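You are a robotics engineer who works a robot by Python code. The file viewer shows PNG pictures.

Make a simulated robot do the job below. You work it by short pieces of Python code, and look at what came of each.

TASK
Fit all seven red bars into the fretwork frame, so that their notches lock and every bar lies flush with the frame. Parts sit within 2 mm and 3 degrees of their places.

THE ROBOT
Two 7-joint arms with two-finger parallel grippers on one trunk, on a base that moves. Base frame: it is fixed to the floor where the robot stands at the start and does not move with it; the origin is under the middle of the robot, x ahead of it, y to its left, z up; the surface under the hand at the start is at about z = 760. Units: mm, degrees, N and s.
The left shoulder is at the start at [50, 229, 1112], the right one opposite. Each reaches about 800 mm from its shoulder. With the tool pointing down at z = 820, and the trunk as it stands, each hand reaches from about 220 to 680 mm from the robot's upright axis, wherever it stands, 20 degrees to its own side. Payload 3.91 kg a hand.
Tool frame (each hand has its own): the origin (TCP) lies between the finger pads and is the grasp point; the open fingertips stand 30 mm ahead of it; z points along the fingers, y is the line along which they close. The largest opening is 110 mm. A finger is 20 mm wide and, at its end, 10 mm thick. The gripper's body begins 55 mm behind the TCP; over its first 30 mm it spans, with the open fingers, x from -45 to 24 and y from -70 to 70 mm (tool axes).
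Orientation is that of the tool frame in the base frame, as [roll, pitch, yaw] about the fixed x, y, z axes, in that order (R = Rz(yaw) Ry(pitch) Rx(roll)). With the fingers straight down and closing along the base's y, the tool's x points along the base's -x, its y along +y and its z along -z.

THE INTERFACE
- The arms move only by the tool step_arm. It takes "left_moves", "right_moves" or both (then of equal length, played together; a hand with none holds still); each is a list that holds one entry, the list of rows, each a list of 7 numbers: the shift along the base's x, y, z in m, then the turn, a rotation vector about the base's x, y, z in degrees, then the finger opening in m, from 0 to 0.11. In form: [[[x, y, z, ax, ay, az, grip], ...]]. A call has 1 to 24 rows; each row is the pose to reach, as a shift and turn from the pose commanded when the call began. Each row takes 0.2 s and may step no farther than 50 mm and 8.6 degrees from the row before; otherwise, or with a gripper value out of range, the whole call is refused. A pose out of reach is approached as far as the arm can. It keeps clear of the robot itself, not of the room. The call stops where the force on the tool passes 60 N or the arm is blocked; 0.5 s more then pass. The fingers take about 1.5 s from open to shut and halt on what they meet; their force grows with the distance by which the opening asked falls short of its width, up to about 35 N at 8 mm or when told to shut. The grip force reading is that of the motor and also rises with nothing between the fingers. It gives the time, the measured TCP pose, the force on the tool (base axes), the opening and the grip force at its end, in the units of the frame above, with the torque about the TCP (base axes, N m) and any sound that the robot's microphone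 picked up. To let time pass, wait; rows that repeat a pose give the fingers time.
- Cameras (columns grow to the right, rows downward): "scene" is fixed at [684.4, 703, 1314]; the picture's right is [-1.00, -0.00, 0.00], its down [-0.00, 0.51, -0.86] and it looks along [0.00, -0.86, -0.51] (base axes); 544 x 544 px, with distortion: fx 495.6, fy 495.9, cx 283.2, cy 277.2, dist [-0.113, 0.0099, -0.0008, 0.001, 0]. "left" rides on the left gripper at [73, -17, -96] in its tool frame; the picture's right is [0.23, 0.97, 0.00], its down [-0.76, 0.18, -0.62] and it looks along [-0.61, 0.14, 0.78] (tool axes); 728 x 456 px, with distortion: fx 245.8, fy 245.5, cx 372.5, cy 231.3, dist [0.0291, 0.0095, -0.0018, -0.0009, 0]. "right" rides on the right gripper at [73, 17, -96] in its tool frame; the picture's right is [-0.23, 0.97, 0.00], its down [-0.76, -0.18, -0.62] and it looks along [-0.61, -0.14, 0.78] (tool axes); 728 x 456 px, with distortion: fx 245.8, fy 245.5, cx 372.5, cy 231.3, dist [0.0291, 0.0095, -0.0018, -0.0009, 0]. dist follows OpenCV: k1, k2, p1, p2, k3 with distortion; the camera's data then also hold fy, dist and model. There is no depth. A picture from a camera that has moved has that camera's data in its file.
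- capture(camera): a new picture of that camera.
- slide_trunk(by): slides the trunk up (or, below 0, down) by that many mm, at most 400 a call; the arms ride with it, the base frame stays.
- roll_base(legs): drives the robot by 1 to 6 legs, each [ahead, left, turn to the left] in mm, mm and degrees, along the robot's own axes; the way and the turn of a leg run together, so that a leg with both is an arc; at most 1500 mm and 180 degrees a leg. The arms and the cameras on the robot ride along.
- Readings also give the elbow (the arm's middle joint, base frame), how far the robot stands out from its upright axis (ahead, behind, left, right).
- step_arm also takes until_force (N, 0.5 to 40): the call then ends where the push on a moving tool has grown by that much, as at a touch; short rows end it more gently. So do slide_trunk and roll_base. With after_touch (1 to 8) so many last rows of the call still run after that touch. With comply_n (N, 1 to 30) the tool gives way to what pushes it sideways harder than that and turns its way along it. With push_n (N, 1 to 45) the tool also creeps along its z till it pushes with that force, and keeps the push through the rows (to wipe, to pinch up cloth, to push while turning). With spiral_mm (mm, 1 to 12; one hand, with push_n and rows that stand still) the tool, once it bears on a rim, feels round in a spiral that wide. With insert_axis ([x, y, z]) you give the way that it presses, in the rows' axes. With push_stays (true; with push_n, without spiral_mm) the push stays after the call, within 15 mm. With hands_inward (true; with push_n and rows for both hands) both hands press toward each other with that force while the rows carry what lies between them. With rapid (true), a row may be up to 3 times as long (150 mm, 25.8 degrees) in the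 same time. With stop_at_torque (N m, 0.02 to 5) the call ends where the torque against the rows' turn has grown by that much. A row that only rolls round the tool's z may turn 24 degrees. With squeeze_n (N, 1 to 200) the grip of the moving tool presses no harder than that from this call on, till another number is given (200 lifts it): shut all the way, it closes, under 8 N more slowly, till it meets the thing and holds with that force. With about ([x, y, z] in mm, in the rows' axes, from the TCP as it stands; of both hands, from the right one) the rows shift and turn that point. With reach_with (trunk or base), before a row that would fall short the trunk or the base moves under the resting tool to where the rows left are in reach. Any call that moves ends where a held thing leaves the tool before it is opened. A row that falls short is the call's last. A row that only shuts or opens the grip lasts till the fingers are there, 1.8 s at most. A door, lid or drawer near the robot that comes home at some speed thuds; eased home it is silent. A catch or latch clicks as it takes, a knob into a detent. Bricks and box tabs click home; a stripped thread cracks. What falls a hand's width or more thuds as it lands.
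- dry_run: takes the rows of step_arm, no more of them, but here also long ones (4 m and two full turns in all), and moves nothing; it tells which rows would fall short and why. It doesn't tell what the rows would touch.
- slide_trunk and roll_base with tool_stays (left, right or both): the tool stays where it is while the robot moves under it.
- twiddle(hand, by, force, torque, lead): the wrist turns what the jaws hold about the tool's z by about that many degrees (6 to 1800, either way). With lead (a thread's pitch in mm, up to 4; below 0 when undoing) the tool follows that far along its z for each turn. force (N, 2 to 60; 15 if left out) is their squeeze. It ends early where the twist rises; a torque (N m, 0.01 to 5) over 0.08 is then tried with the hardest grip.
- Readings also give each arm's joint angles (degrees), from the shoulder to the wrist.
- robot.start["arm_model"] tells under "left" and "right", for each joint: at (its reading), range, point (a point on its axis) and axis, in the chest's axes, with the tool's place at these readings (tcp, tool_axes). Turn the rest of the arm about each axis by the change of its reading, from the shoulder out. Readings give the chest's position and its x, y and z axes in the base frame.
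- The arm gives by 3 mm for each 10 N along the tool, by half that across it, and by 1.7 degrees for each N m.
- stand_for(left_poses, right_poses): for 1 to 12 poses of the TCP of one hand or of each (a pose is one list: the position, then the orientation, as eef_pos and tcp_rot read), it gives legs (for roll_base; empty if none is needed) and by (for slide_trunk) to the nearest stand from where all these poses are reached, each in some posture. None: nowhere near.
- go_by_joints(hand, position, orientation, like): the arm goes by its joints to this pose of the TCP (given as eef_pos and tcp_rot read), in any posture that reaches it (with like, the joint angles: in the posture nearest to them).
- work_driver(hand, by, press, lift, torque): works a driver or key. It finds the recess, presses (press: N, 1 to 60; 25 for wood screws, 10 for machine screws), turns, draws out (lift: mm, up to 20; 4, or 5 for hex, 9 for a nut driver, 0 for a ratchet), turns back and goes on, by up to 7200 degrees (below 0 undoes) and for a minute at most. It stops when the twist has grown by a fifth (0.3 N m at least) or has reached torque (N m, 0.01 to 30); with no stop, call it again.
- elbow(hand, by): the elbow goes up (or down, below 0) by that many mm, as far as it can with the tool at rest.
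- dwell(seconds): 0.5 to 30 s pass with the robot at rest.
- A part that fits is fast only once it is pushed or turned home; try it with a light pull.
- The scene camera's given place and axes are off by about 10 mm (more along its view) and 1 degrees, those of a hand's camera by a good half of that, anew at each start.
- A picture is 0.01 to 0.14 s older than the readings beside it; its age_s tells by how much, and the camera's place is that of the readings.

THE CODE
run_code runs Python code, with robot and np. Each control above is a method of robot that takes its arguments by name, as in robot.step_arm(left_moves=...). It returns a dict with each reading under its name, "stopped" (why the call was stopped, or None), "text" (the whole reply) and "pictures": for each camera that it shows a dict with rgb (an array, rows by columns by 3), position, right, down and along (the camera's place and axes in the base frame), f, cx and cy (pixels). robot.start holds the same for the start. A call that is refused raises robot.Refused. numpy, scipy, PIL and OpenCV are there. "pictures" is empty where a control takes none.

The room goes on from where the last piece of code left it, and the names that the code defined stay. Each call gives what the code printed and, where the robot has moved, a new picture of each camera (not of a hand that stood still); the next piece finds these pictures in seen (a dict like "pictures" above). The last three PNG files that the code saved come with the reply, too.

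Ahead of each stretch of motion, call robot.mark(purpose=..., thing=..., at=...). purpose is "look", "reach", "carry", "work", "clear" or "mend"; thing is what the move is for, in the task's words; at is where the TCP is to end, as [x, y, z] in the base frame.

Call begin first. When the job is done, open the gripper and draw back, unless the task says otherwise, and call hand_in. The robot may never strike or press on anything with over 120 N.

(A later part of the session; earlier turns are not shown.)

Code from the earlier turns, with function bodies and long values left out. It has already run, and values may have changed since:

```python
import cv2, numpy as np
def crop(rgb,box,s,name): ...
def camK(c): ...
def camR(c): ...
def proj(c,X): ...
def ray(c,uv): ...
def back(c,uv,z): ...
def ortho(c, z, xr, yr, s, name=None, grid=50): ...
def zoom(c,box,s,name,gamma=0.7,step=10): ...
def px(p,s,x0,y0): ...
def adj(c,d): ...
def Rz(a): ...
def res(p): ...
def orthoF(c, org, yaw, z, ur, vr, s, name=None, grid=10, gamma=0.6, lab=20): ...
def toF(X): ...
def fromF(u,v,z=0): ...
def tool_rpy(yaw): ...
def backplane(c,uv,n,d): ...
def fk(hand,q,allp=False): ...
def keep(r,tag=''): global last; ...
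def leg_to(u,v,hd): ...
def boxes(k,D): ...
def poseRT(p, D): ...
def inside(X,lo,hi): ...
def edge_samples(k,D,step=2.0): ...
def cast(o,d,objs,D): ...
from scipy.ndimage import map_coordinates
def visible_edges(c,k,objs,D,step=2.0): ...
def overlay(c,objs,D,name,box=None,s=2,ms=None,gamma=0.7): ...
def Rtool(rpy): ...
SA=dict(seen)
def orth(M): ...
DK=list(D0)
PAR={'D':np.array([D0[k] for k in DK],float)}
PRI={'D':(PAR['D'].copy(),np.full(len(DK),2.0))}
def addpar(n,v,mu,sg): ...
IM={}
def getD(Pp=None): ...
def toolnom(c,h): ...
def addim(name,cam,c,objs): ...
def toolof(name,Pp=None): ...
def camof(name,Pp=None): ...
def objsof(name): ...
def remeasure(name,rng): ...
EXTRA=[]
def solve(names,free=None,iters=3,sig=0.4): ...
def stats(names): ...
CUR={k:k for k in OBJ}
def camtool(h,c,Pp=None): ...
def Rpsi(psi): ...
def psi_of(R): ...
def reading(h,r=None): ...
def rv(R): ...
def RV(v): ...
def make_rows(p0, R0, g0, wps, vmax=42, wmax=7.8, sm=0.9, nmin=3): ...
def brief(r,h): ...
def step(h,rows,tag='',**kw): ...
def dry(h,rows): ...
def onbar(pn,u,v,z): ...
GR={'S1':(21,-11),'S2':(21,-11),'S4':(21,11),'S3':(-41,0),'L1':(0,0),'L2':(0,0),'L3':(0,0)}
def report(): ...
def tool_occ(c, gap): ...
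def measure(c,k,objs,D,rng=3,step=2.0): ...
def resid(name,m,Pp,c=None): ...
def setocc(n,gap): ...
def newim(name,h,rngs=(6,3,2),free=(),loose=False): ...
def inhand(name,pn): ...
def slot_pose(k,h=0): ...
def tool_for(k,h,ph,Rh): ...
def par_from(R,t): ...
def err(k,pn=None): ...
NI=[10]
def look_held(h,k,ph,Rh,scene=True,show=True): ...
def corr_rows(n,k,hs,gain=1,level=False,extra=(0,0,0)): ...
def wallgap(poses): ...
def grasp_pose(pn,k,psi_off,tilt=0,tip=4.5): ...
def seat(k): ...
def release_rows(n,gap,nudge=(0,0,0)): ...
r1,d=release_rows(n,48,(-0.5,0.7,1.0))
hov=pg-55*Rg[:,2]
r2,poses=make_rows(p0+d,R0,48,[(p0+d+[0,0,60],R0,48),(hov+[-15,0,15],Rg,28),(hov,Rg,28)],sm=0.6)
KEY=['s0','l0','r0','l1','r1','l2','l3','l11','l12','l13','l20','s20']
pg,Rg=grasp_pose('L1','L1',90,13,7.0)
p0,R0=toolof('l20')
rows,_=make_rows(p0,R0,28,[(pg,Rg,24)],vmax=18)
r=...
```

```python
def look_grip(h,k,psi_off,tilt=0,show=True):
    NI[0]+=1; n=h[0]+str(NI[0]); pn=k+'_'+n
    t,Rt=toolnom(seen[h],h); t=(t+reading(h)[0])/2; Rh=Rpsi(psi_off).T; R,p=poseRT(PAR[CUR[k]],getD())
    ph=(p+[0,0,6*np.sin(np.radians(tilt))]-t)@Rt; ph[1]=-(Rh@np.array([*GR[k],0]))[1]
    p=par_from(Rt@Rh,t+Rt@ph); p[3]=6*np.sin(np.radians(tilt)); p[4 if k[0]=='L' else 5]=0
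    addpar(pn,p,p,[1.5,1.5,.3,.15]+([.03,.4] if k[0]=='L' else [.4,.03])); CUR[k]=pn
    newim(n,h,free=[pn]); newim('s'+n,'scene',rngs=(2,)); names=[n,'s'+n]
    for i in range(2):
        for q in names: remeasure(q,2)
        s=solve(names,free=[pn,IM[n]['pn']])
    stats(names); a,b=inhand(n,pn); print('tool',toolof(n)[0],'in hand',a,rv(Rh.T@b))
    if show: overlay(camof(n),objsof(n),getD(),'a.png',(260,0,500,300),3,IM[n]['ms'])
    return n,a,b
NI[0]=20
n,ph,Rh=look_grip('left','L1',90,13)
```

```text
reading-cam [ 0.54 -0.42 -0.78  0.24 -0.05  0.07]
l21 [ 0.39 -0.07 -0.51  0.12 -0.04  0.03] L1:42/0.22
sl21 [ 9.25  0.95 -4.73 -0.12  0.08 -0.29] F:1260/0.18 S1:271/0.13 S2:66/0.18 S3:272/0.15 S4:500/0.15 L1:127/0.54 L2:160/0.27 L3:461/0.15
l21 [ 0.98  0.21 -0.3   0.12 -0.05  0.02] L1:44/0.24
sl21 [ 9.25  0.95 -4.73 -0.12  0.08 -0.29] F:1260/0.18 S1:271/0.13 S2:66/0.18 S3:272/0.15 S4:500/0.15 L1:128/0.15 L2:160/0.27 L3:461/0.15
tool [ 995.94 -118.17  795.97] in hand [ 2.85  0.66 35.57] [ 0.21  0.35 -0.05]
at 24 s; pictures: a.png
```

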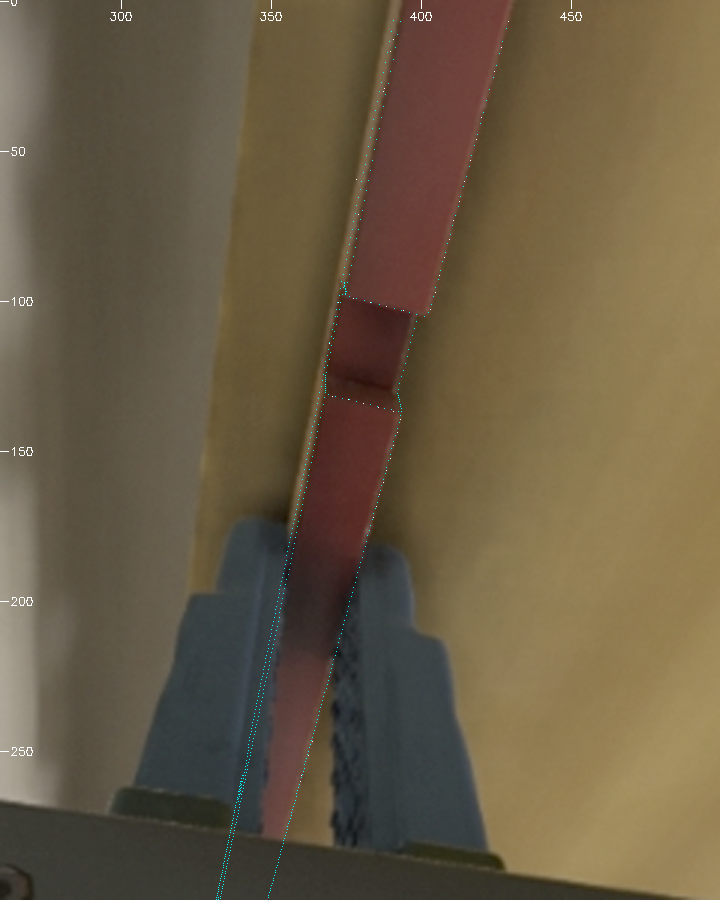

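```python
from scipy.spatial import cKDTree
def measure(c,k,objs,D,rng=3,step=None):
    step=step or (1.0 if ('hand' in c and k!='F') else 2.0)
    E=visible_edges(c,k,objs,D,step)
    if len(E['uv'])==0: return None
    uv=E['uv']; n=np.c_[-E['tg'][:,1],E['tg'][:,0]]; o=c['position']
    def hit(q): return np.isfinite(cast(o,ray(c,q),objs,D))
    hp=hit(uv+0.4*n); hm=hit(uv-0.4*n); n=np.where((hp&~hm)[:,None],-n,n); sil=hp!=hm; ok=np.ones(len(uv),bool)
    if 'occ' in c: ok&=~c['occ'][uv[:,1].round().astype(int),uv[:,0].round().astype(int)]
    if '_tree' not in c: c['_tree']=cKDTree(np.vstack([visible_edges(c,q,objs,D,0.5 if 'hand' in c else 1.5)['uv'] for q in objs]))
    for s in ((1.7,) if 'hand' in c else (1.6,2.6)): ok&=(c['_tree'].query(uv+s*n)[0]>1.0)&((c['_tree'].query(uv-s*n)[0]>1.0)|(sil&(E['pl']/step<0.8)))
    if rng>3: ok&=sil
    ss=np.arange(-rng-3,rng+3.01,0.25); img=c['rgb'].astype(float); pr=0
    for s in (-0.7,0,0.7):
        Q=uv[:,None]+ss[None,:,None]*n[:,None]+s*E['tg'][:,None]
        pr=pr+np.stack([map_coordinates(img[...,ch],[Q[...,1],Q[...,0]],order=1,mode='nearest') for ch in range(3)],-1)/3
    dd=pr[:,6:]-pr[:,:-6]; g=np.zeros(pr.shape[:2]); g[:,3:-3]=np.linalg.norm(dd,axis=2); g[:,abs(ss)>rng]=0
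    if rng>3:
        ye=pr[...,1]/(pr[...,0]+5); g[:,3:-3]*=(ye[:,6:]-ye[:,:-6])>0.02
    j=g.argmax(1); j=np.clip(j,10,len(ss)-11); ar=np.arange(len(j)); ci=pr[ar,j-6]; co=pr[ar,j+6]; dv=co-ci; mag=np.linalg.norm(dv,axis=1)
    red=lambda x:(x[:,0]>1.25*x[:,1])&(x[:,0]>1.25*x[:,2])
    warm=lambda x:(x[:,0]>1.05*x[:,1])&(x[:,0]>1.25*x[:,2])
    ok&=(mag>12)&(g[ar,j]>0.58*mag)&(abs(ss[j])<rng)&np.where(sil,red(ci)&(co[:,1]>0.72*co[:,0])&(co[:,0]>co[:,1]*0.98),(red(co)|red(ci))&warm(ci)&warm(co))
    win=np.stack([pr[ar,j+q] for q in range(-6,7)],1); a=((win-ci[:,None])*dv[:,None]).sum(2)/(mag[:,None]**2+1e-6)
    m=np.clip((a<0.5).sum(1),1,12); a0=a[ar,m-1]; a1=a[ar,m]; off=ss[j]+(m-1-6+np.clip((0.5-a0)/(a1-a0+1e-9),0,1))*0.25
    if ok.sum()<3: return None
    w=np.sqrt(np.clip(E['pl']/3,0,1))*np.clip(mag/45,0.3,1)
    return dict(k=k,bi=E['bi'][ok],fr=E['fr'][ok],n=n[ok],m=(uv+off[:,None]*n)[ok],w=w[ok],off=off[ok],ax=E['ax'][ok],pol=np.clip(dv.sum(1)/((ci+co).sum(1)+1)/0.35,-1.5,1.5)[ok])
HOLD={}
def tie(n,pn,k,psi_off,ph=None,Rh=None):
    R0=Rpsi(psi_off).T; g=np.array([*GR[k],13.])
    def fn(Pp):
        t,Rt=toolof(n,Pp); R,p=poseRT(Pp[pn],getD(Pp)); a=(p-t)@Rt; b=Rt.T@R; w=rv(b@R0.T)
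        r=[(a+b@g)[1]/0.15,w[0]/0.5,w[2]/0.12]
        if ph is not None: r+=[(a[0]-ph[0])/0.3,(a[2]-ph[2])/0.3,rv(b@Rh.T)[1]/0.4]
        return np.array(r)
    HOLD[n]=([pn,IM[n]['pn']],fn)
def solve2(names,**kw):
    EXTRA[:]=[HOLD[q] for q in names if q in HOLD]; s=solve(names,**kw); EXTRA[:]=[]; return s
for q,pn in (('l3','S1g'),('l11','S1_l11'),('l12','S1_l12'),('l13','S1_l13')): tie(q,pn,'S1',0)
tie(n,CUR['L1'],'L1',90)
KEY+=[n,'s'+n]
for i in range(2):
    for q in KEY: remeasure(q,1.75)
    sd=solve2(KEY,iters=2)
stats(KEY); report(); ph,Rh=inhand(n,CUR['L1']); print(ph,rv(Rpsi(90)@Rh),err('S1'))
overlay(camof(n),objsof(n),getD(),'a.png',(320,0,450,200),5,IM[n]['ms']);
```

```text
s0 [ 9.48  1.34 -8.54 -0.13  0.08 -0.29] F:1351/0.17 S1:335/0.23 S2:246/0.15 S3:296/0.15 S4:499/0.14 L1:441/0.27 L2:361/0.20 L3:504/0.13
l0 [-1.13 -0.6   0.78 -0.03  0.03 -0.03] F:1213/0.20 S1:741/0.17 S2:253/0.15 S4:610/0.13 L3:269/0.26
r0 [ 0.2   0.2  -0.33 -0.05 -0.    0.03] F:1139/0.20 S2:59/0.15 S4:398/0.17 L3:8/0.09
l1 [ 0.46  0.34  0.42 -0.02  0.04  0.07] F:910/0.23 S1:1007/0.18 S2:772/0.11 S3:502/0.14 L1:626/0.27 L2:429/0.15 L3:347/0.15
r1 [-0.11  0.23  0.22  0.03 -0.01 -0.05] F:376/0.23 S2:172/0.19 S3:303/0.13 L2:179/0.15
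l2 [ 0.4  -0.49  0.33  0.06  0.09 -0.07] F:616/0.20 S1:490/0.27 L1:257/0.57
l3 [ 0.54  1.07  0.55 -0.03  0.03  0.05] F:417/0.20 S1:335/0.33
l11 [ 0.   -0.34  0.63  0.08  0.04 -0.04] F:425/0.11 S1:475/0.24 S2:43/0.17 S4:236/0.13 L3:156/0.23
l12 [ 0.78  1.21  0.68 -0.08  0.01  0.09] F:382/0.13 S1:502/0.24 S2:14/0.20 S4:237/0.14 L3:167/0.29
l13 [-0.1   0.05 -0.23 -0.02 -0.06  0.1 ] F:285/0.13 S1:343/0.27 S2:5/0.20 S4:192/0.13 L3:166/0.26
l20 [-0.3   0.72  0.49  0.05 -0.05  0.01] F:22/0.07 L1:475/0.19 L3:146/0.25
s20 [ 9.48  1.34 -8.54 -0.13  0.08 -0.29] F:1277/0.17 S1:290/0.14 S2:140/0.15 S3:294/0.17 S4:499/0.15 L1:402/0.31 L2:345/0.24 L3:476/0.14
l21 [ 0.48  0.3  -1.34  0.14 -0.03  0.03] L1:70/0.27
sl21 [ 9.48  1.34 -8.54 -0.13  0.08 -0.29] F:1278/0.18 S1:291/0.15 S2:74/0.16 S3:293/0.16 S4:499/0.14 L1:136/0.20 L2:204/0.31 L3:479/0.14
{'W': 11.74, 'H': 19.88, 'N': 13.08, 'ou': 133.89, 'ov': 175.88, 'iu': 108.36, 'iv': 150.47, 'sd': 10.46, 'te': 9.49, 'sh': 0.88, 'u0': 58.1, 'u1': -15.97, 'u2': -66.12, 'v0': 108.23, 'v1': 58.11, 'v2': -42.2, 'v3': -96.22, 'Ts': 7.89, 'Th': 27.59, 'Tt': 8.41, 'Tr': 27.77, 't0': 83.12, 't1': 21.05, 't2': -41.07, 'zt': 755.76}
F [ 577.39 -186.5    -9.82   -0.     -0.01    0.  ] [0.26 0.22 0.04 0.01 0.   0.  ]
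S1 [ 780.12 -112.77   90.74   -0.     -0.      0.  ] [0.24 0.25 0.06 0.01 0.   0.  ]
S2 [ 763.61 -534.06 -100.76    0.      0.      0.  ] [0.44 0.45 0.09 0.01 0.   0.  ]
S3 [ 865.04 -371.25  -97.71   -0.      0.      0.  ] [0.37 0.42 0.09 0.01 0.   0.  ]
S4 [ 773.87  226.72 -193.2     0.      0.      0.  ] [0.34 0.37 0.05 0.01 0.   0.  ]
L1 [1002.46 -121.72   -9.72   -0.     -0.      0.  ] [0.35 0.37 0.06 0.01 0.   0.  ]
L2 [ 927.05 -478.65   -9.02    0.      0.      0.  ] [0.47 0.64 0.09 0.01 0.   0.  ]
L3 [828.98 100.02  98.03   0.     0.     0.  ] [0.29 0.31 0.05 0.01 0.   0.  ]
he_left [-1.23  5.67  3.11 -0.33 -0.06  0.41] [0.31 0.11 0.78 0.03 0.03 0.04]
he_right [1.09 7.13 2.85 0.36 0.4  0.33] [0.67 0.65 0.98 0.06 0.07 0.07]
b_left [-0.16] [0.01]
b_right [-0.2] [0.02]
b_scene [-0.12] [0.01]
S1g [ 780.06 -112.84   90.73   -0.      0.16   -0.  ] [0.25 0.25 0.06 0.05 0.17 0.02]
S1_l11 [ 587.37 -127.96   -9.57   23.77    0.29    0.13] [0.25 0.22 0.05 0.1  0.17 0.09]
S1_l12 [ 587.72 -128.54  -10.01   13.75    0.33   -0.05] [0.25 0.22 0.05 0.11 0.13 0.1 ]
S1_l13 [ 587.71 -129.81   -9.81   -0.23    0.27   -0.12] [0.25 0.23 0.06 0.13 0.21 0.13]
S1p [ 587.7  -129.54   -9.76   -0.      0.      0.  ] [0.29 0.26 0.14 0.03 0.03 0.02]
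L1_l21 [1003.26 -122.49   -9.44    1.39   -0.    -13.07] [0.4  0.48 0.1  0.14 0.03 0.29]
[ 2.93  0.26 38.73] [ 0.2  -0.08 -0.04] (array([ 0.44, -0.22,  0.01]), array([ 0.01, -0.  ,  0.06]))
at 24 s; pictures: a.png
```

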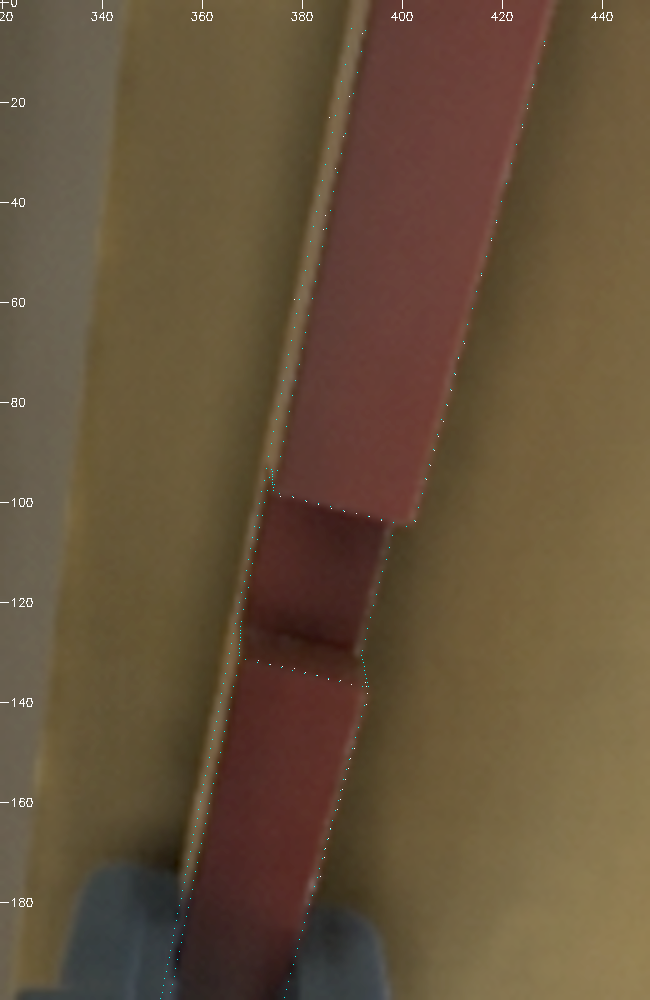

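```python
TIPS={'left':([[10,-55,30],[-10,-55,30],[10,55,30],[-10,55,30]],[(261.5,155.8),(264,186.5),(459.5,196.5),(446.5,221.5)]),
      'right':([[10,-54.8,30],[-10,-54.8,30],[10,54.8,30],[-10,54.8,30]],[(271,207.5),(285,232),(462.3,165.5),(462.5,198)])}
def tipfn(h): return (['he_'+h],lambda Pp:(proj(camtool(h,SA[h],Pp),TIPS[h][0])-TIPS[h][1]).ravel()/1.2)
def solve2(names,**kw):
    EXTRA[:]=[HOLD[q] for q in names if q in HOLD]+[tipfn('left'),tipfn('right')]; s=solve(names,**kw); EXTRA[:]=[]; return s
PRI['D'][1][DK.index('zt')]=6
pn=CUR['L1']; PRI[pn][1][5]=2; PRI[pn][1][3]=.4
sd=solve2(KEY,iters=2); print(getD()['zt'],PAR['he_left'],PAR['he_right'],tipfn('left')[1](PAR),tipfn('right')[1](PAR))
ph,Rh=inhand(n,pn); print(ph,rv(Rpsi(90)@Rh))
p0,R0=toolof(n); pt,Rt=tool_for('L1',25,ph,Rh)
rows,poses=make_rows(p0,R0,0,[(p0-50*R0[:,2],R0,0),(pt+[0,0,30],Rt,0),(pt,Rt,0)],vmax=35,sm=0.6); print(len(rows),pt,wallgap(poses)); print([round(p[0][2]) for p in poses])
d=robot.dry_run(left_moves=[rows])['text']; print(d)
if 'every row' in d:
    robot.mark(purpose='carry',thing='red bar 2 (long, one notch down)',at=tool_for('L1',0,ph,Rh)[0].tolist())
    r=step('left',rows,'carryL1')
```

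```text
757.0704324263904 [-1.82  5.62  1.74 -0.33 -0.06  0.37] [0.13 6.05 2.03 0.33 0.42 0.27] [ 0.68  0.29  0.29  2.73 -0.14  0.36 -0.94  1.85] [ 0.1  -0.86  1.04  0.1  -1.58  0.71 -1.34  0.34]
[ 2.44  0.07 36.99] [ 0.2  -0.35 -0.03]
15 [ 635.66 -193.94  819.04] 12.585887620702806
[806, 827, 842, 844, 845, 845, 846, 846, 847, 847, 848, 848, 843, 829, 819]
every row is in reach
t 26.9 stopped None | pos [635.6, -194.5, 822.2] rot [179.9, -0.1, -99.5] F [-0.2, 0.3, -0.9] M [-0.02, 0.0, -0.02] gap 10.8 35.2 q [87.3, 52.6, -105.4, 116.0, -99.3, 74.9, 10.7] elb [721.2, 83.3, 1094.1] base [211.1, -60.8, -45.6] chest z 1107.1
  > left joints allow a turn about the tool's z of: [180.0, -160.0]
at 27 s; pictures: scene, left
```

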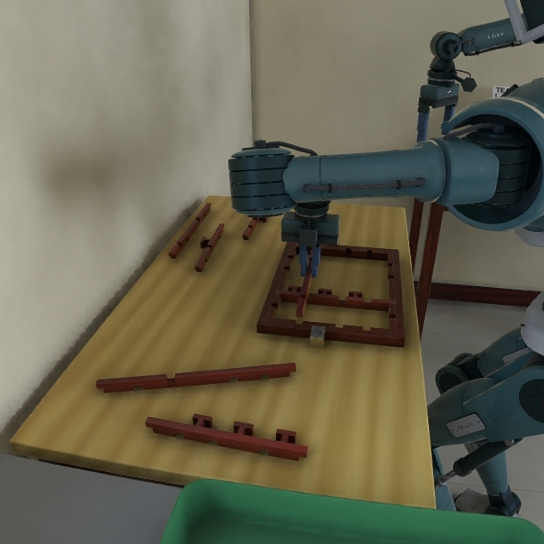

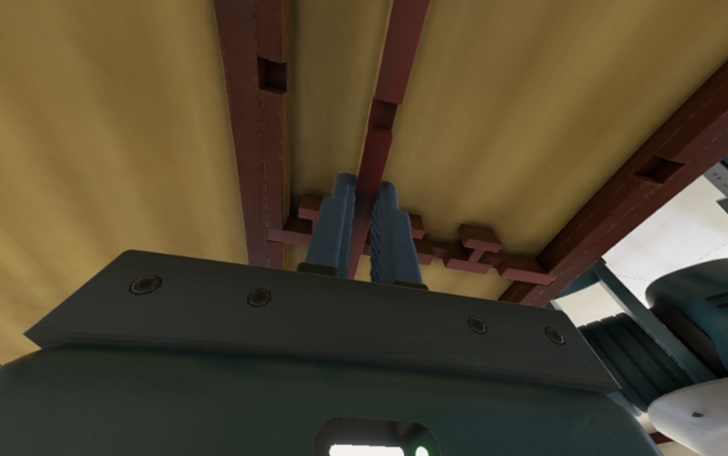

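```python
PSI={'S1':0,'L1':90}
def look_held(h,k,ph,Rh,show=True):
    NI[0]+=1; n=h[0]+str(NI[0]); pn=k+'_'+n
    t,Rt=toolnom(seen[h],h); t=(t+reading(h)[0])/2; p=par_from(Rt@Rh,t+Rt@ph); addpar(pn,p,p,[3,3,1,3,1.5,1.5]); CUR[k]=pn
    newim(n,h,free=[pn]); t,Rt=toolof(n); PAR[pn]=par_from(Rt@Rh,t+Rt@ph); tie(n,pn,k,PSI[k],ph,Rh)
    addim('s'+n,'scene',seen['scene'],CUR); names=[n,'s'+n]
    for i in range(2):
        for q in names: remeasure(q,1.75)
        s=solve2(names,free=[pn,IM[n]['pn']])
    stats(names); a,b=inhand(n,pn); print('tool',toolof(n)[0],'in hand',a,rv(b@Rpsi(PSI[k])),'was',ph); print('ERR uvz, rot',*err(k),'sd',s[pn])
    if show:
        overlay(camof(n),objsof(n),getD(),'a.png',(0,0,728,340),2); overlay(camof('s'+n),objsof('s'+n),getD(),'b.png',(250,225,415,355),7)
    return n
n=look_held('left','L1',ph,Rh)
```

```text
reading-cam [-0.02 -1.24  0.13  0.03 -0.04  0.08]
l22 [ 0.24 -1.89 -0.16  0.05 -0.1   0.05] F:377/0.24 S1:403/0.33 L1:93/0.16
l22 [ 0.24 -1.88 -0.17  0.04 -0.1   0.05] F:378/0.24 S1:403/0.33 L1:108/0.16
sl22 [ 8.92  1.13 -7.46 -0.13  0.08 -0.24] F:1146/0.18 S1:255/0.14 S2:138/0.14 S3:297/0.16 S4:498/0.14 L1:80/0.40 L2:363/0.22 L3:502/0.13
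tool [ 635.87 -195.14  821.9 ] in hand [ 2.33 -0.11 37.59] [ 0.24 -0.28 -0.01] was [ 2.44  0.07 36.99]
ERR uvz, rot [ 0.8  -0.97 27.25] [ 0.21 -0.2   0.24] sd [0.09 0.13 0.05 0.24 0.22 0.19]
at 27 s; pictures: a.png, b.png
```

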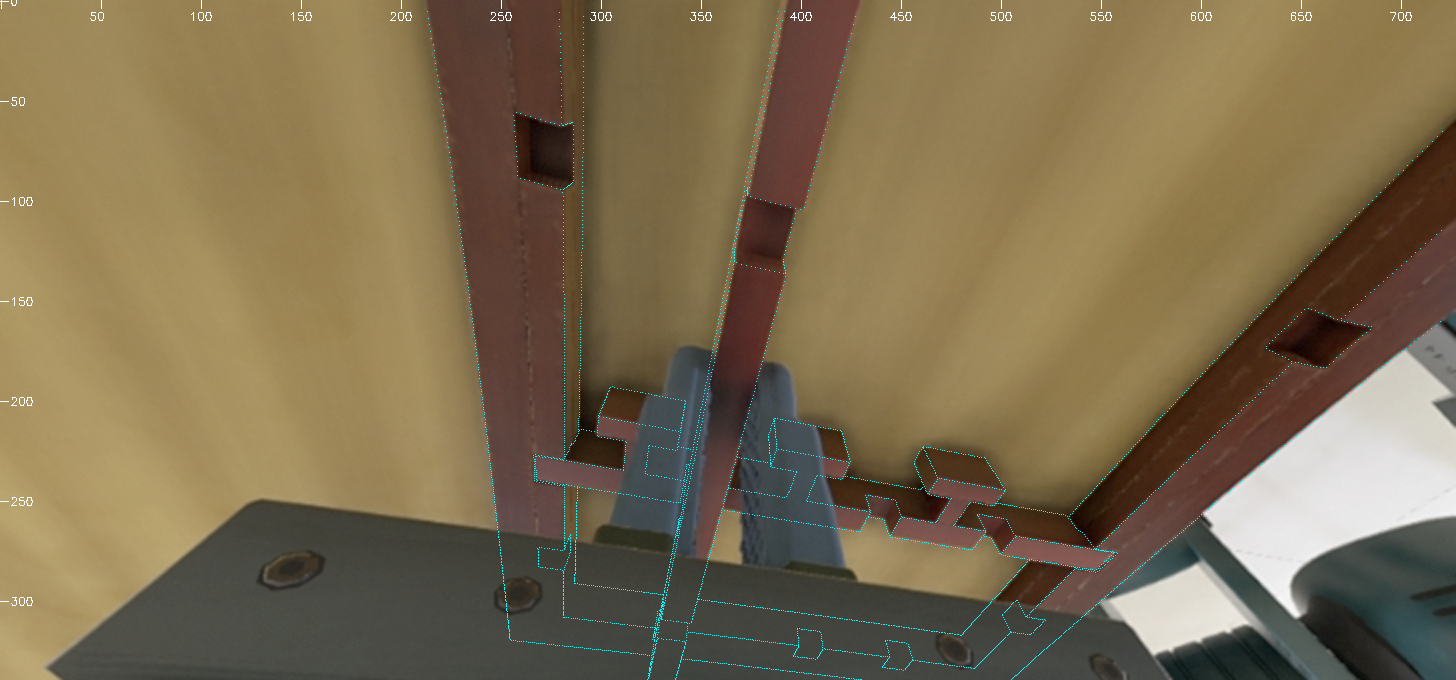

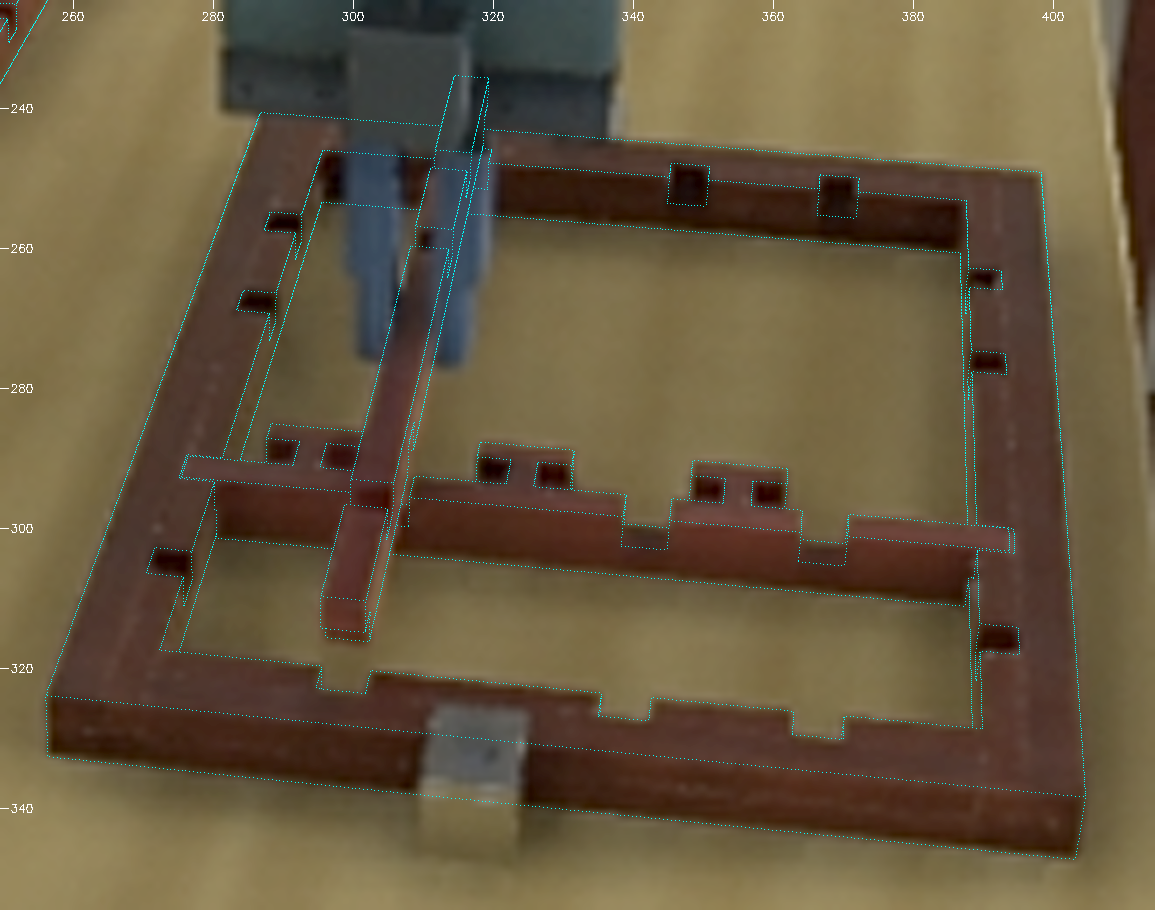

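```python
KEY+=[n,'s'+n]; sd=solve2(KEY,iters=2); print(getD()['zt'],err('S1'),err('L1')); stats([n]); ph,Rh=inhand(n,CUR['L1'])
rows=corr_rows(n,'L1',[23,19,15,13],gain=0.9,extra=(0.1,-0.05,0)); print(np.array(rows[-1])*[1e3,1e3,1e3,1,1,1,1])
r=step('left',rows,'lowL1',until_force=6)
```

```text
757.0999736761178 (array([ 0.54, -0.43, -0.01]), array([ 0.01, -0.  ,  0.03])) (array([ 0.82, -1.01, 27.08]), array([ 0.18, -0.21,  0.27]))
l22 [ 0.26 -1.61 -0.42 -0.   -0.06  0.07] F:378/0.18 S1:403/0.30 L1:108/0.14
[ -0.48   0.96 -14.08  -0.    -0.    -0.24   0.  ]
t 28.0 stopped None | pos [633.4, -192.5, 805.6] rot [179.9, 0.0, -100.1] F [-0.4, -0.3, 0.1] M [-0.02, 0.02, -0.02] gap 10.8 35.3 q [85.4, 52.2, -106.3, 115.5, -101.3, 73.3, 10.7] elb [717.6, 80.7, 1084.9] base [211.1, -60.8, -45.6] chest z 1107.1
  > left joints allow a turn about the tool's z of: [180.0, -160.0]
at 28 s; pictures: scene, left
```

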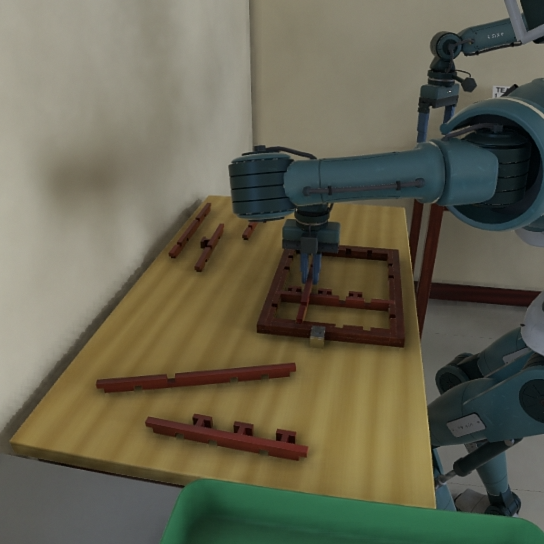

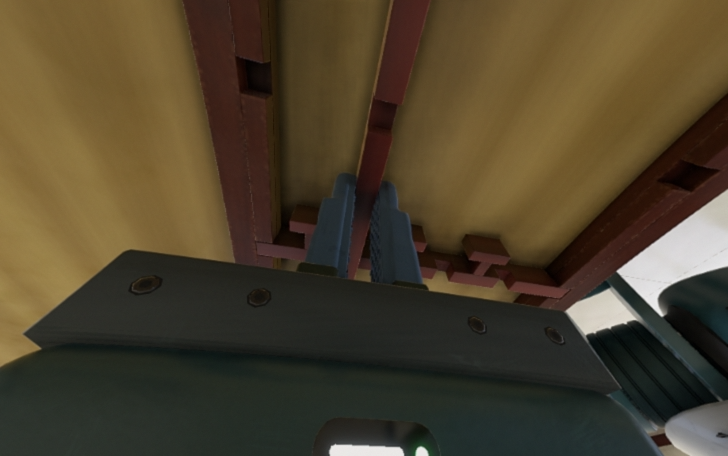

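```python
n=look_held('left','L1',ph,Rh,show=False)
```

```text
reading-cam [-0.16 -0.66 -0.25  0.14 -0.03  0.09]
l23 [ 0.13 -1.71 -0.07 -0.01 -0.02  0.15] F:319/0.18 S1:395/0.29 L1:177/0.51
l23 [ 0.14 -1.71 -0.07 -0.01 -0.02  0.15] F:318/0.18 S1:392/0.29 L1:80/0.48
sl23 [ 9.03  1.13 -7.54 -0.13  0.08 -0.25] F:1059/0.18 S1:240/0.19 S2:110/0.14 S3:296/0.16 S4:499/0.14 L1:69/0.33 L2:361/0.20 L3:506/0.13
tool [ 633.7  -193.55  805.77] in hand [ 2.49 -0.01 37.59] [ 0.23 -0.06 -0.05] was [ 2.55 -0.09 37.47]
ERR uvz, rot [-1.66 -0.04 11.09] [-0.09 -0.14 -0.21] sd [0.09 0.15 0.06 0.26 0.24 0.18]
at 28 s; pictures: none, as the robot has not moved
```

```python
def slide_rows(n,k,over=0.4,aim=(0,0)):
    e,w=err(k); d=np.array(aim)-e[:2]; u=d/max(np.linalg.norm(d),1e-6); rows=[]
    for fr,ov,h in ((.5,0,min(e[2],10.5)),(1,0,9.2),(1,over,8.3),(1,over*.5,6),(1,0,3),(1,0,0),(1,0,-2)):
        x=d*fr+u*ov+e[:2]; rows+=corr_rows(n,k,[h],extra=(x[0],x[1],0))
    return rows
rows=slide_rows(n,'L1',aim=(0.1,-0.15)); print((np.array(rows)*[1e3,1e3,1e3,1,1,1,1]))
r=step('left',rows,'inL1',until_force=9)
```

```text
[[  0.85  -0.2   -0.59   0.     0.     0.21   0.  ]
 [  1.71  -0.41  -1.89   0.     0.     0.21   0.  ]
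 [  2.1   -0.5   -2.79   0.     0.     0.21   0.  ]
 [  1.9   -0.45  -5.09   0.     0.     0.21   0.  ]
 [  1.71  -0.41  -8.09   0.     0.     0.21   0.  ]
 [  1.71  -0.41 -11.09   0.     0.     0.21   0.  ]
 [  1.71  -0.41 -13.09   0.     0.     0.21   0.  ]]
t 30.3 stopped stopped in row 7 (left hand): the force on the tool changed by as much as was asked; the commanded pose now lies on the row's line, as far along as the tool got | pos [634.9, -193.0, 796.0] rot [179.9, -0.1, -100.0] F [-0.6, 0.1, -0.2] M [-0.03, 0.0, -0.02] gap 10.8 35.0 q [84.1, 51.8, -106.5, 114.2, -102.3, 72.2, 10.5] elb [716.6, 80.3, 1081.9] base [211.1, -60.8, -45.6] chest z 1107.0
  > left joints allow a turn about the tool's z of: [180.0, -160.0]
  > stopped in row 7 (left hand): the force on the tool changed by as much as was asked; the commanded pose now lies on the row's line, as far along as the tool got
at 30 s; pictures: scene, left
```

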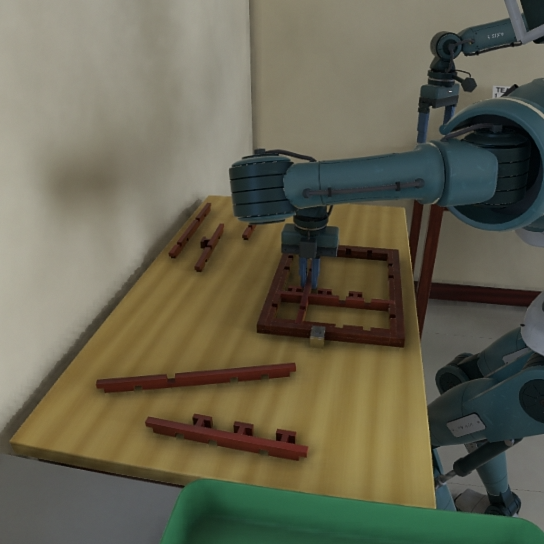

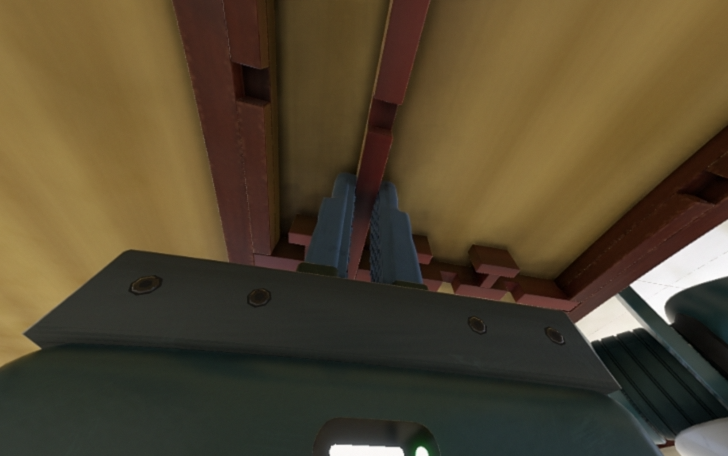

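```python
n=look_held('left','L1',ph,Rh,show=True)
```

```text
reading-cam [-1.79  1.63  0.07  0.21 -0.01 -0.1 ]
l24 [-0.89  0.12 -0.55  0.08 -0.03  0.05] F:310/0.16 S1:289/0.26 L1:110/0.26
l24 [-0.89  0.12 -0.55  0.08 -0.03  0.05] F:309/0.16 S1:288/0.26 L1:77/0.42
sl24 [ 9.03  1.13 -7.54 -0.13  0.08 -0.25] F:1029/0.17 S1:239/0.17 S2:96/0.15 S3:297/0.16 S4:495/0.14 L1:50/0.24 L2:360/0.18 L3:503/0.13
tool [ 635.8  -194.51  795.38] in hand [ 2.8  -0.02 37.12] [ 0.25  0.27 -0.09] was [ 2.55 -0.09 37.47]
ERR uvz, rot [ 0.61 -0.99  1.18] [-0.49 -0.19  0.02] sd [0.09 0.14 0.06 0.26 0.24 0.16]
at 30 s; pictures: a.png, b.png
```

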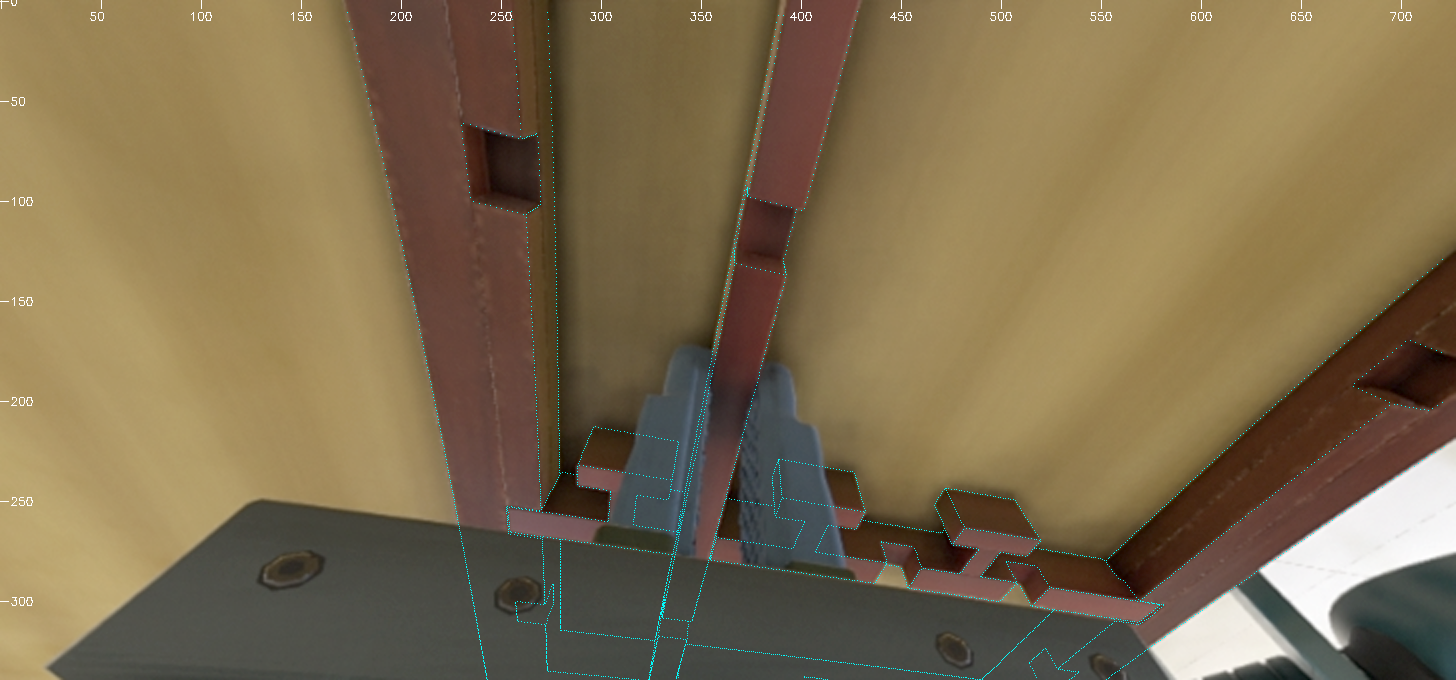

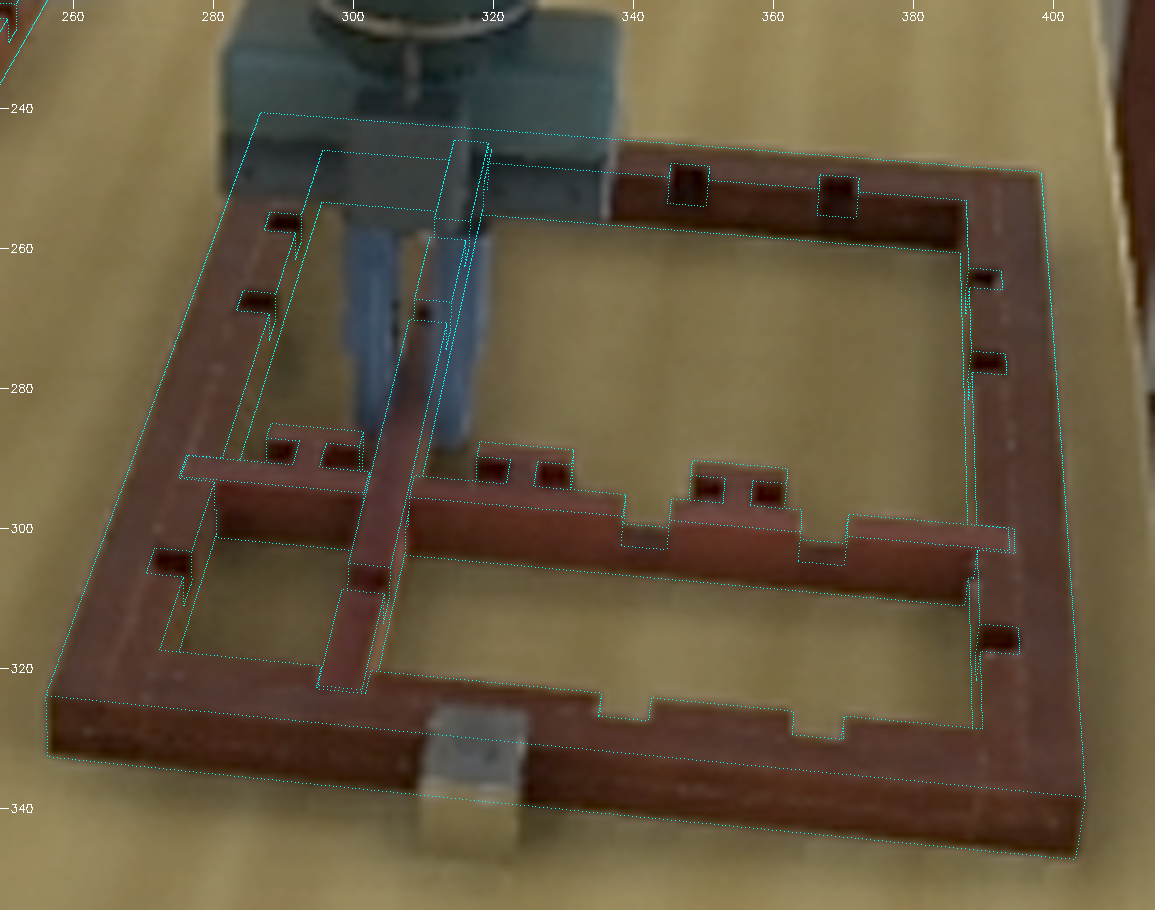

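```python
robot.mark(purpose='work',thing='red bar 2 (long, one notch down)',at=tool_for('L1',0,ph,Rh)[0].tolist())
rows=corr_rows(n,'L1',[-0.5,-3],gain=0.5)
r=step('left',rows,'pressL1')
```

```text
t 30.9 stopped None | pos [634.5, -192.9, 795.9] rot [-179.9, -0.1, -99.9] F [3.3, 0.4, 9.2] M [0.13, -0.07, 0.05] gap 10.8 35.1 q [84.0, 51.7, -106.5, 114.3, -102.6, 72.3, 10.8] elb [716.5, 77.1, 1080.4] base [211.2, -60.8, -45.6] chest z 1107.3
  > left joints allow a turn about the tool's z of: [180.0, -160.0]
at 31 s; pictures: scene
```

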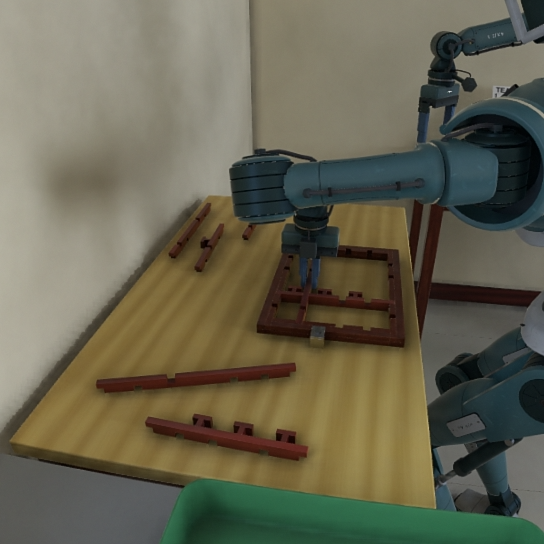

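```python
n=look_held('left','L1',ph,Rh,show=False)
```

```text
reading-cam [-0.22  1.14  0.59  0.18 -0.   -0.02]
l25 [ 0.67 -0.43  0.1   0.05 -0.    0.12] F:305/0.17 S1:299/0.29 L1:64/0.22
l25 [ 0.67 -0.43  0.1   0.05  0.    0.12] F:303/0.16 S1:298/0.29 L1:87/0.45
sl25 [ 9.03  1.13 -7.54 -0.13  0.08 -0.25] F:1031/0.17 S1:245/0.16 S2:100/0.16 S3:297/0.16 S4:502/0.14 L1:67/0.31 L2:361/0.20 L3:504/0.13
tool [ 635.39 -194.47  795.41] in hand [ 2.8  -0.01 37.06] [ 0.25  0.27 -0.11] was [ 2.55 -0.09 37.47]
ERR uvz, rot [ 0.31 -1.01  1.26] [-0.5  -0.38  0.12] sd [0.09 0.14 0.06 0.25 0.24 0.16]
at 31 s; pictures: none, as the robot has not moved
```

```python
p0,R0=reading('left')
robot.mark(purpose='clear',thing='red bar 2 (long, one notch down)',at=(p0+[0,0,170]).tolist())
rows=[[0.0003,0,0.002,0,0,0,0],[0.0003,0,0.002,0,0,0,0.026]]+[[0.0003,0,z/1000,0,0,0,g/1000] for z,g in ((16,26),(45,28),(85,32),(125,34),(155,34),(170,34))]
r=step('left',rows,'relL1'); seat('L1')
```

```text
t 33.3 stopped None | pos [632.9, -193.1, 959.9] rot [179.8, -0.1, -99.7] F [-1.0, 0.0, -0.4] M [0.01, 0.0, -0.02] gap 34.9 0.0 q [101.1, 54.8, -94.8, 119.1, -82.1, 90.5, 9.9] elb [716.2, 98.2, 1143.4] base [211.1, -60.8, -45.6] chest z 1107.3
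  > left joints allow a turn about the tool's z of: [180.0, -160.0]
at 33 s; pictures: scene, left
```

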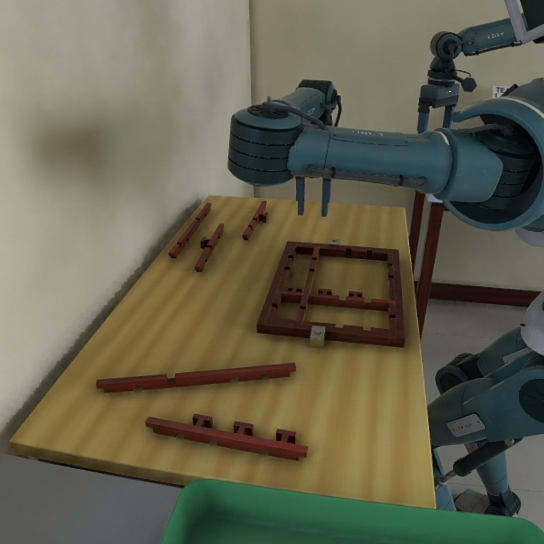

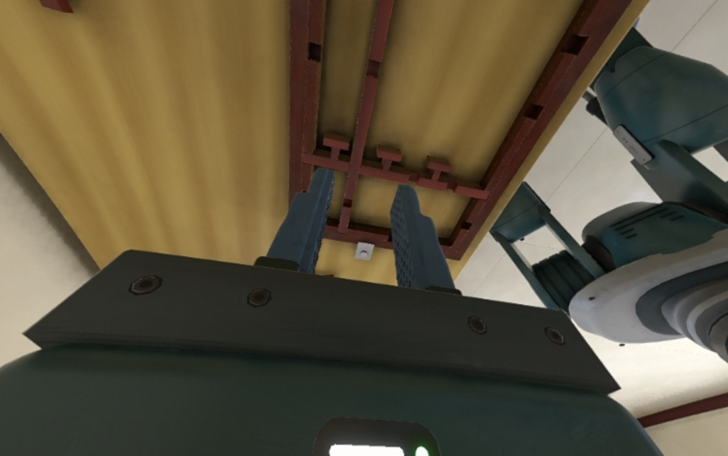

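```python
def look_free(h,free=(),show=True):
    NI[0]+=1; n=h[0]+str(NI[0]); newim(n,h); addim('s'+n,'scene',seen['scene'],CUR); names=[n,'s'+n]
    for i in range(2):
        for q in names: remeasure(q,2)
        s=solve2(names,free=[IM[n]['pn']]+list(free))
    stats(names)
    if show: overlay(camof(n),objsof(n),getD(),'a.png',(0,0,728,340),2)
    return n
n=look_free('left',free=['S1p','L1p']); print(err('S1'),err('L1'))
KEY+=[n,'s'+n]
```

```text
reading-cam [ 0.15 -1.33 -0.18  0.12 -0.06  0.05]
l26 [ 0.29 -1.55 -0.35  0.07  0.03  0.13] F:652/0.16 S1:596/0.27 S3:22/0.16 L1:449/0.64
l26 [ 0.19 -1.4  -0.3   0.07 -0.    0.11] F:657/0.15 S1:592/0.24 S3:21/0.23 L1:453/0.43
sl26 [ 9.03  1.13 -7.54 -0.13  0.08 -0.25] F:1240/0.17 S1:237/0.14 S2:236/0.15 S3:296/0.16 S4:501/0.14 L1:157/0.28 L2:361/0.20 L3:507/0.13
(array([ 0.37, -0.16,  0.01]), array([ 0.01, -0.  ,  0.09])) (array([ 0.12, -0.5 ,  0.01]), array([ 0.01, -0.  , -0.12]))
at 33 s; pictures: a.png
```

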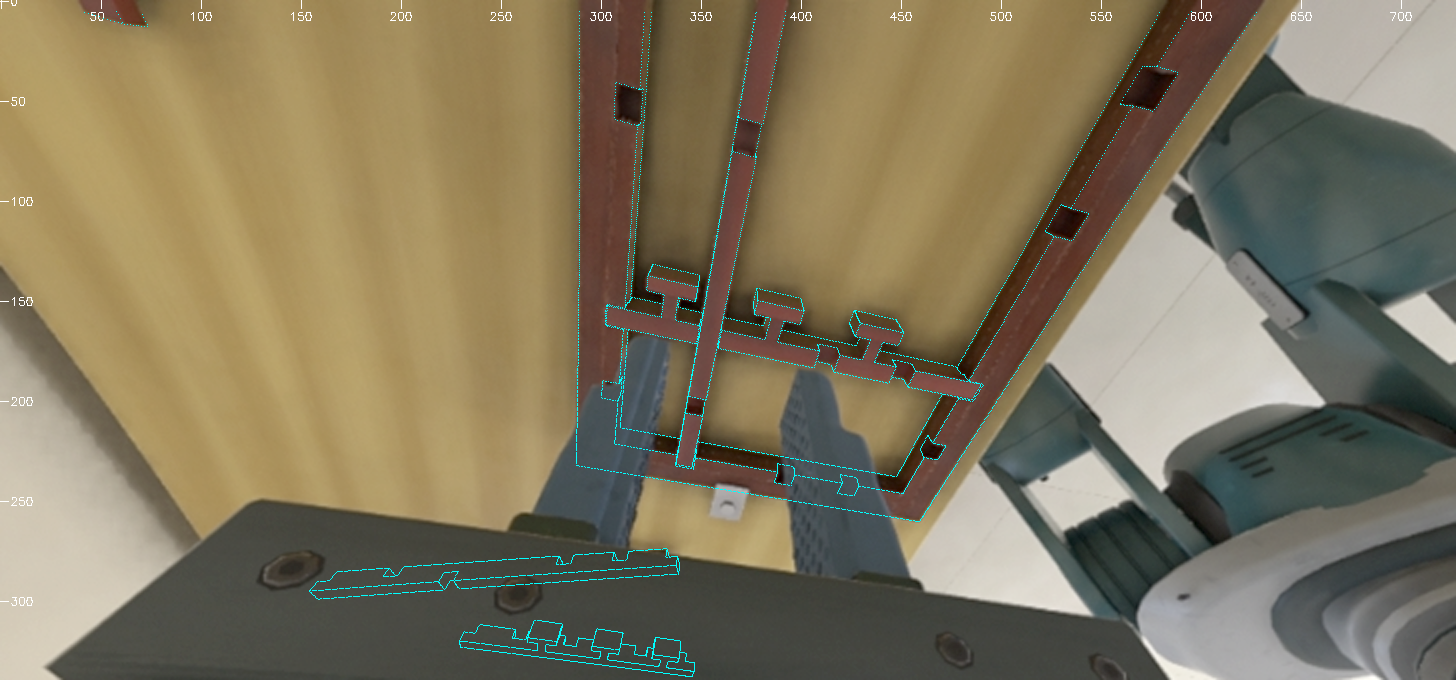

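```python
x,y,hd=last['robot x, y, heading']; Rr=Rz(hd); o=np.array([x,y,0])
def rob(c,uv,yy): return ((backplane(c,uv,Rr[:,1],o@Rr[:,1]+yy)-o)@Rr).round(0).tolist()
c=camof(n)
for yy in (-60,-40,0,40,60): print(yy,rob(c,[(525,182),(549,211),(491,232),(520,222),(570,310),(585,225),(575,120),(635,27)],yy))
zoom(c,(460,0,728,350),3,'a.png',step=20); zoom(seen['scene'],(400,280,544,544),4,'b.png',step=20);
```

```text
-60 [[-617.0, -60.0, -189.0], [-722.0, -60.0, -17.0], [4127.0, -60.0, 4651.0], [-2622.0, -60.0, -1836.0], [-11232.0, -60.0, -4661.0], [-478.0, -60.0, 344.0], [56.0, -60.0, 515.0], [242.0, -60.0, 688.0]]
-40 [[-520.0, -40.0, -76.0], [-616.0, -40.0, 81.0], [3789.0, -40.0, 4321.0], [-2342.0, -40.0, -1572.0], [-10162.0, -40.0, -4138.0], [-393.0, -40.0, 409.0], [91.0, -40.0, 564.0], [260.0, -40.0, 721.0]]
0 [[-326.0, -0.0, 152.0], [-402.0, -0.0, 277.0], [3114.0, 0.0, 3662.0], [-1780.0, -0.0, -1042.0], [-8023.0, -0.0, -3090.0], [-225.0, -0.0, 540.0], [162.0, -0.0, 663.0], [297.0, -0.0, 789.0]]
40 [[-132.0, 40.0, 380.0], [-189.0, 40.0, 474.0], [2438.0, 40.0, 3003.0], [-1219.0, 40.0, -512.0], [-5884.0, 40.0, -2043.0], [-57.0, 40.0, 670.0], [232.0, 40.0, 762.0], [333.0, 40.0, 856.0]]
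60 [[-36.0, 60.0, 494.0], [-83.0, 60.0, 572.0], [2101.0, 60.0, 2674.0], [-938.0, 60.0, -247.0], [-4815.0, 60.0, -1519.0], [27.0, 60.0, 735.0], [268.0, 60.0, 811.0], [351.0, 60.0, 889.0]]
at 33 s; pictures: a.png, b.png
```

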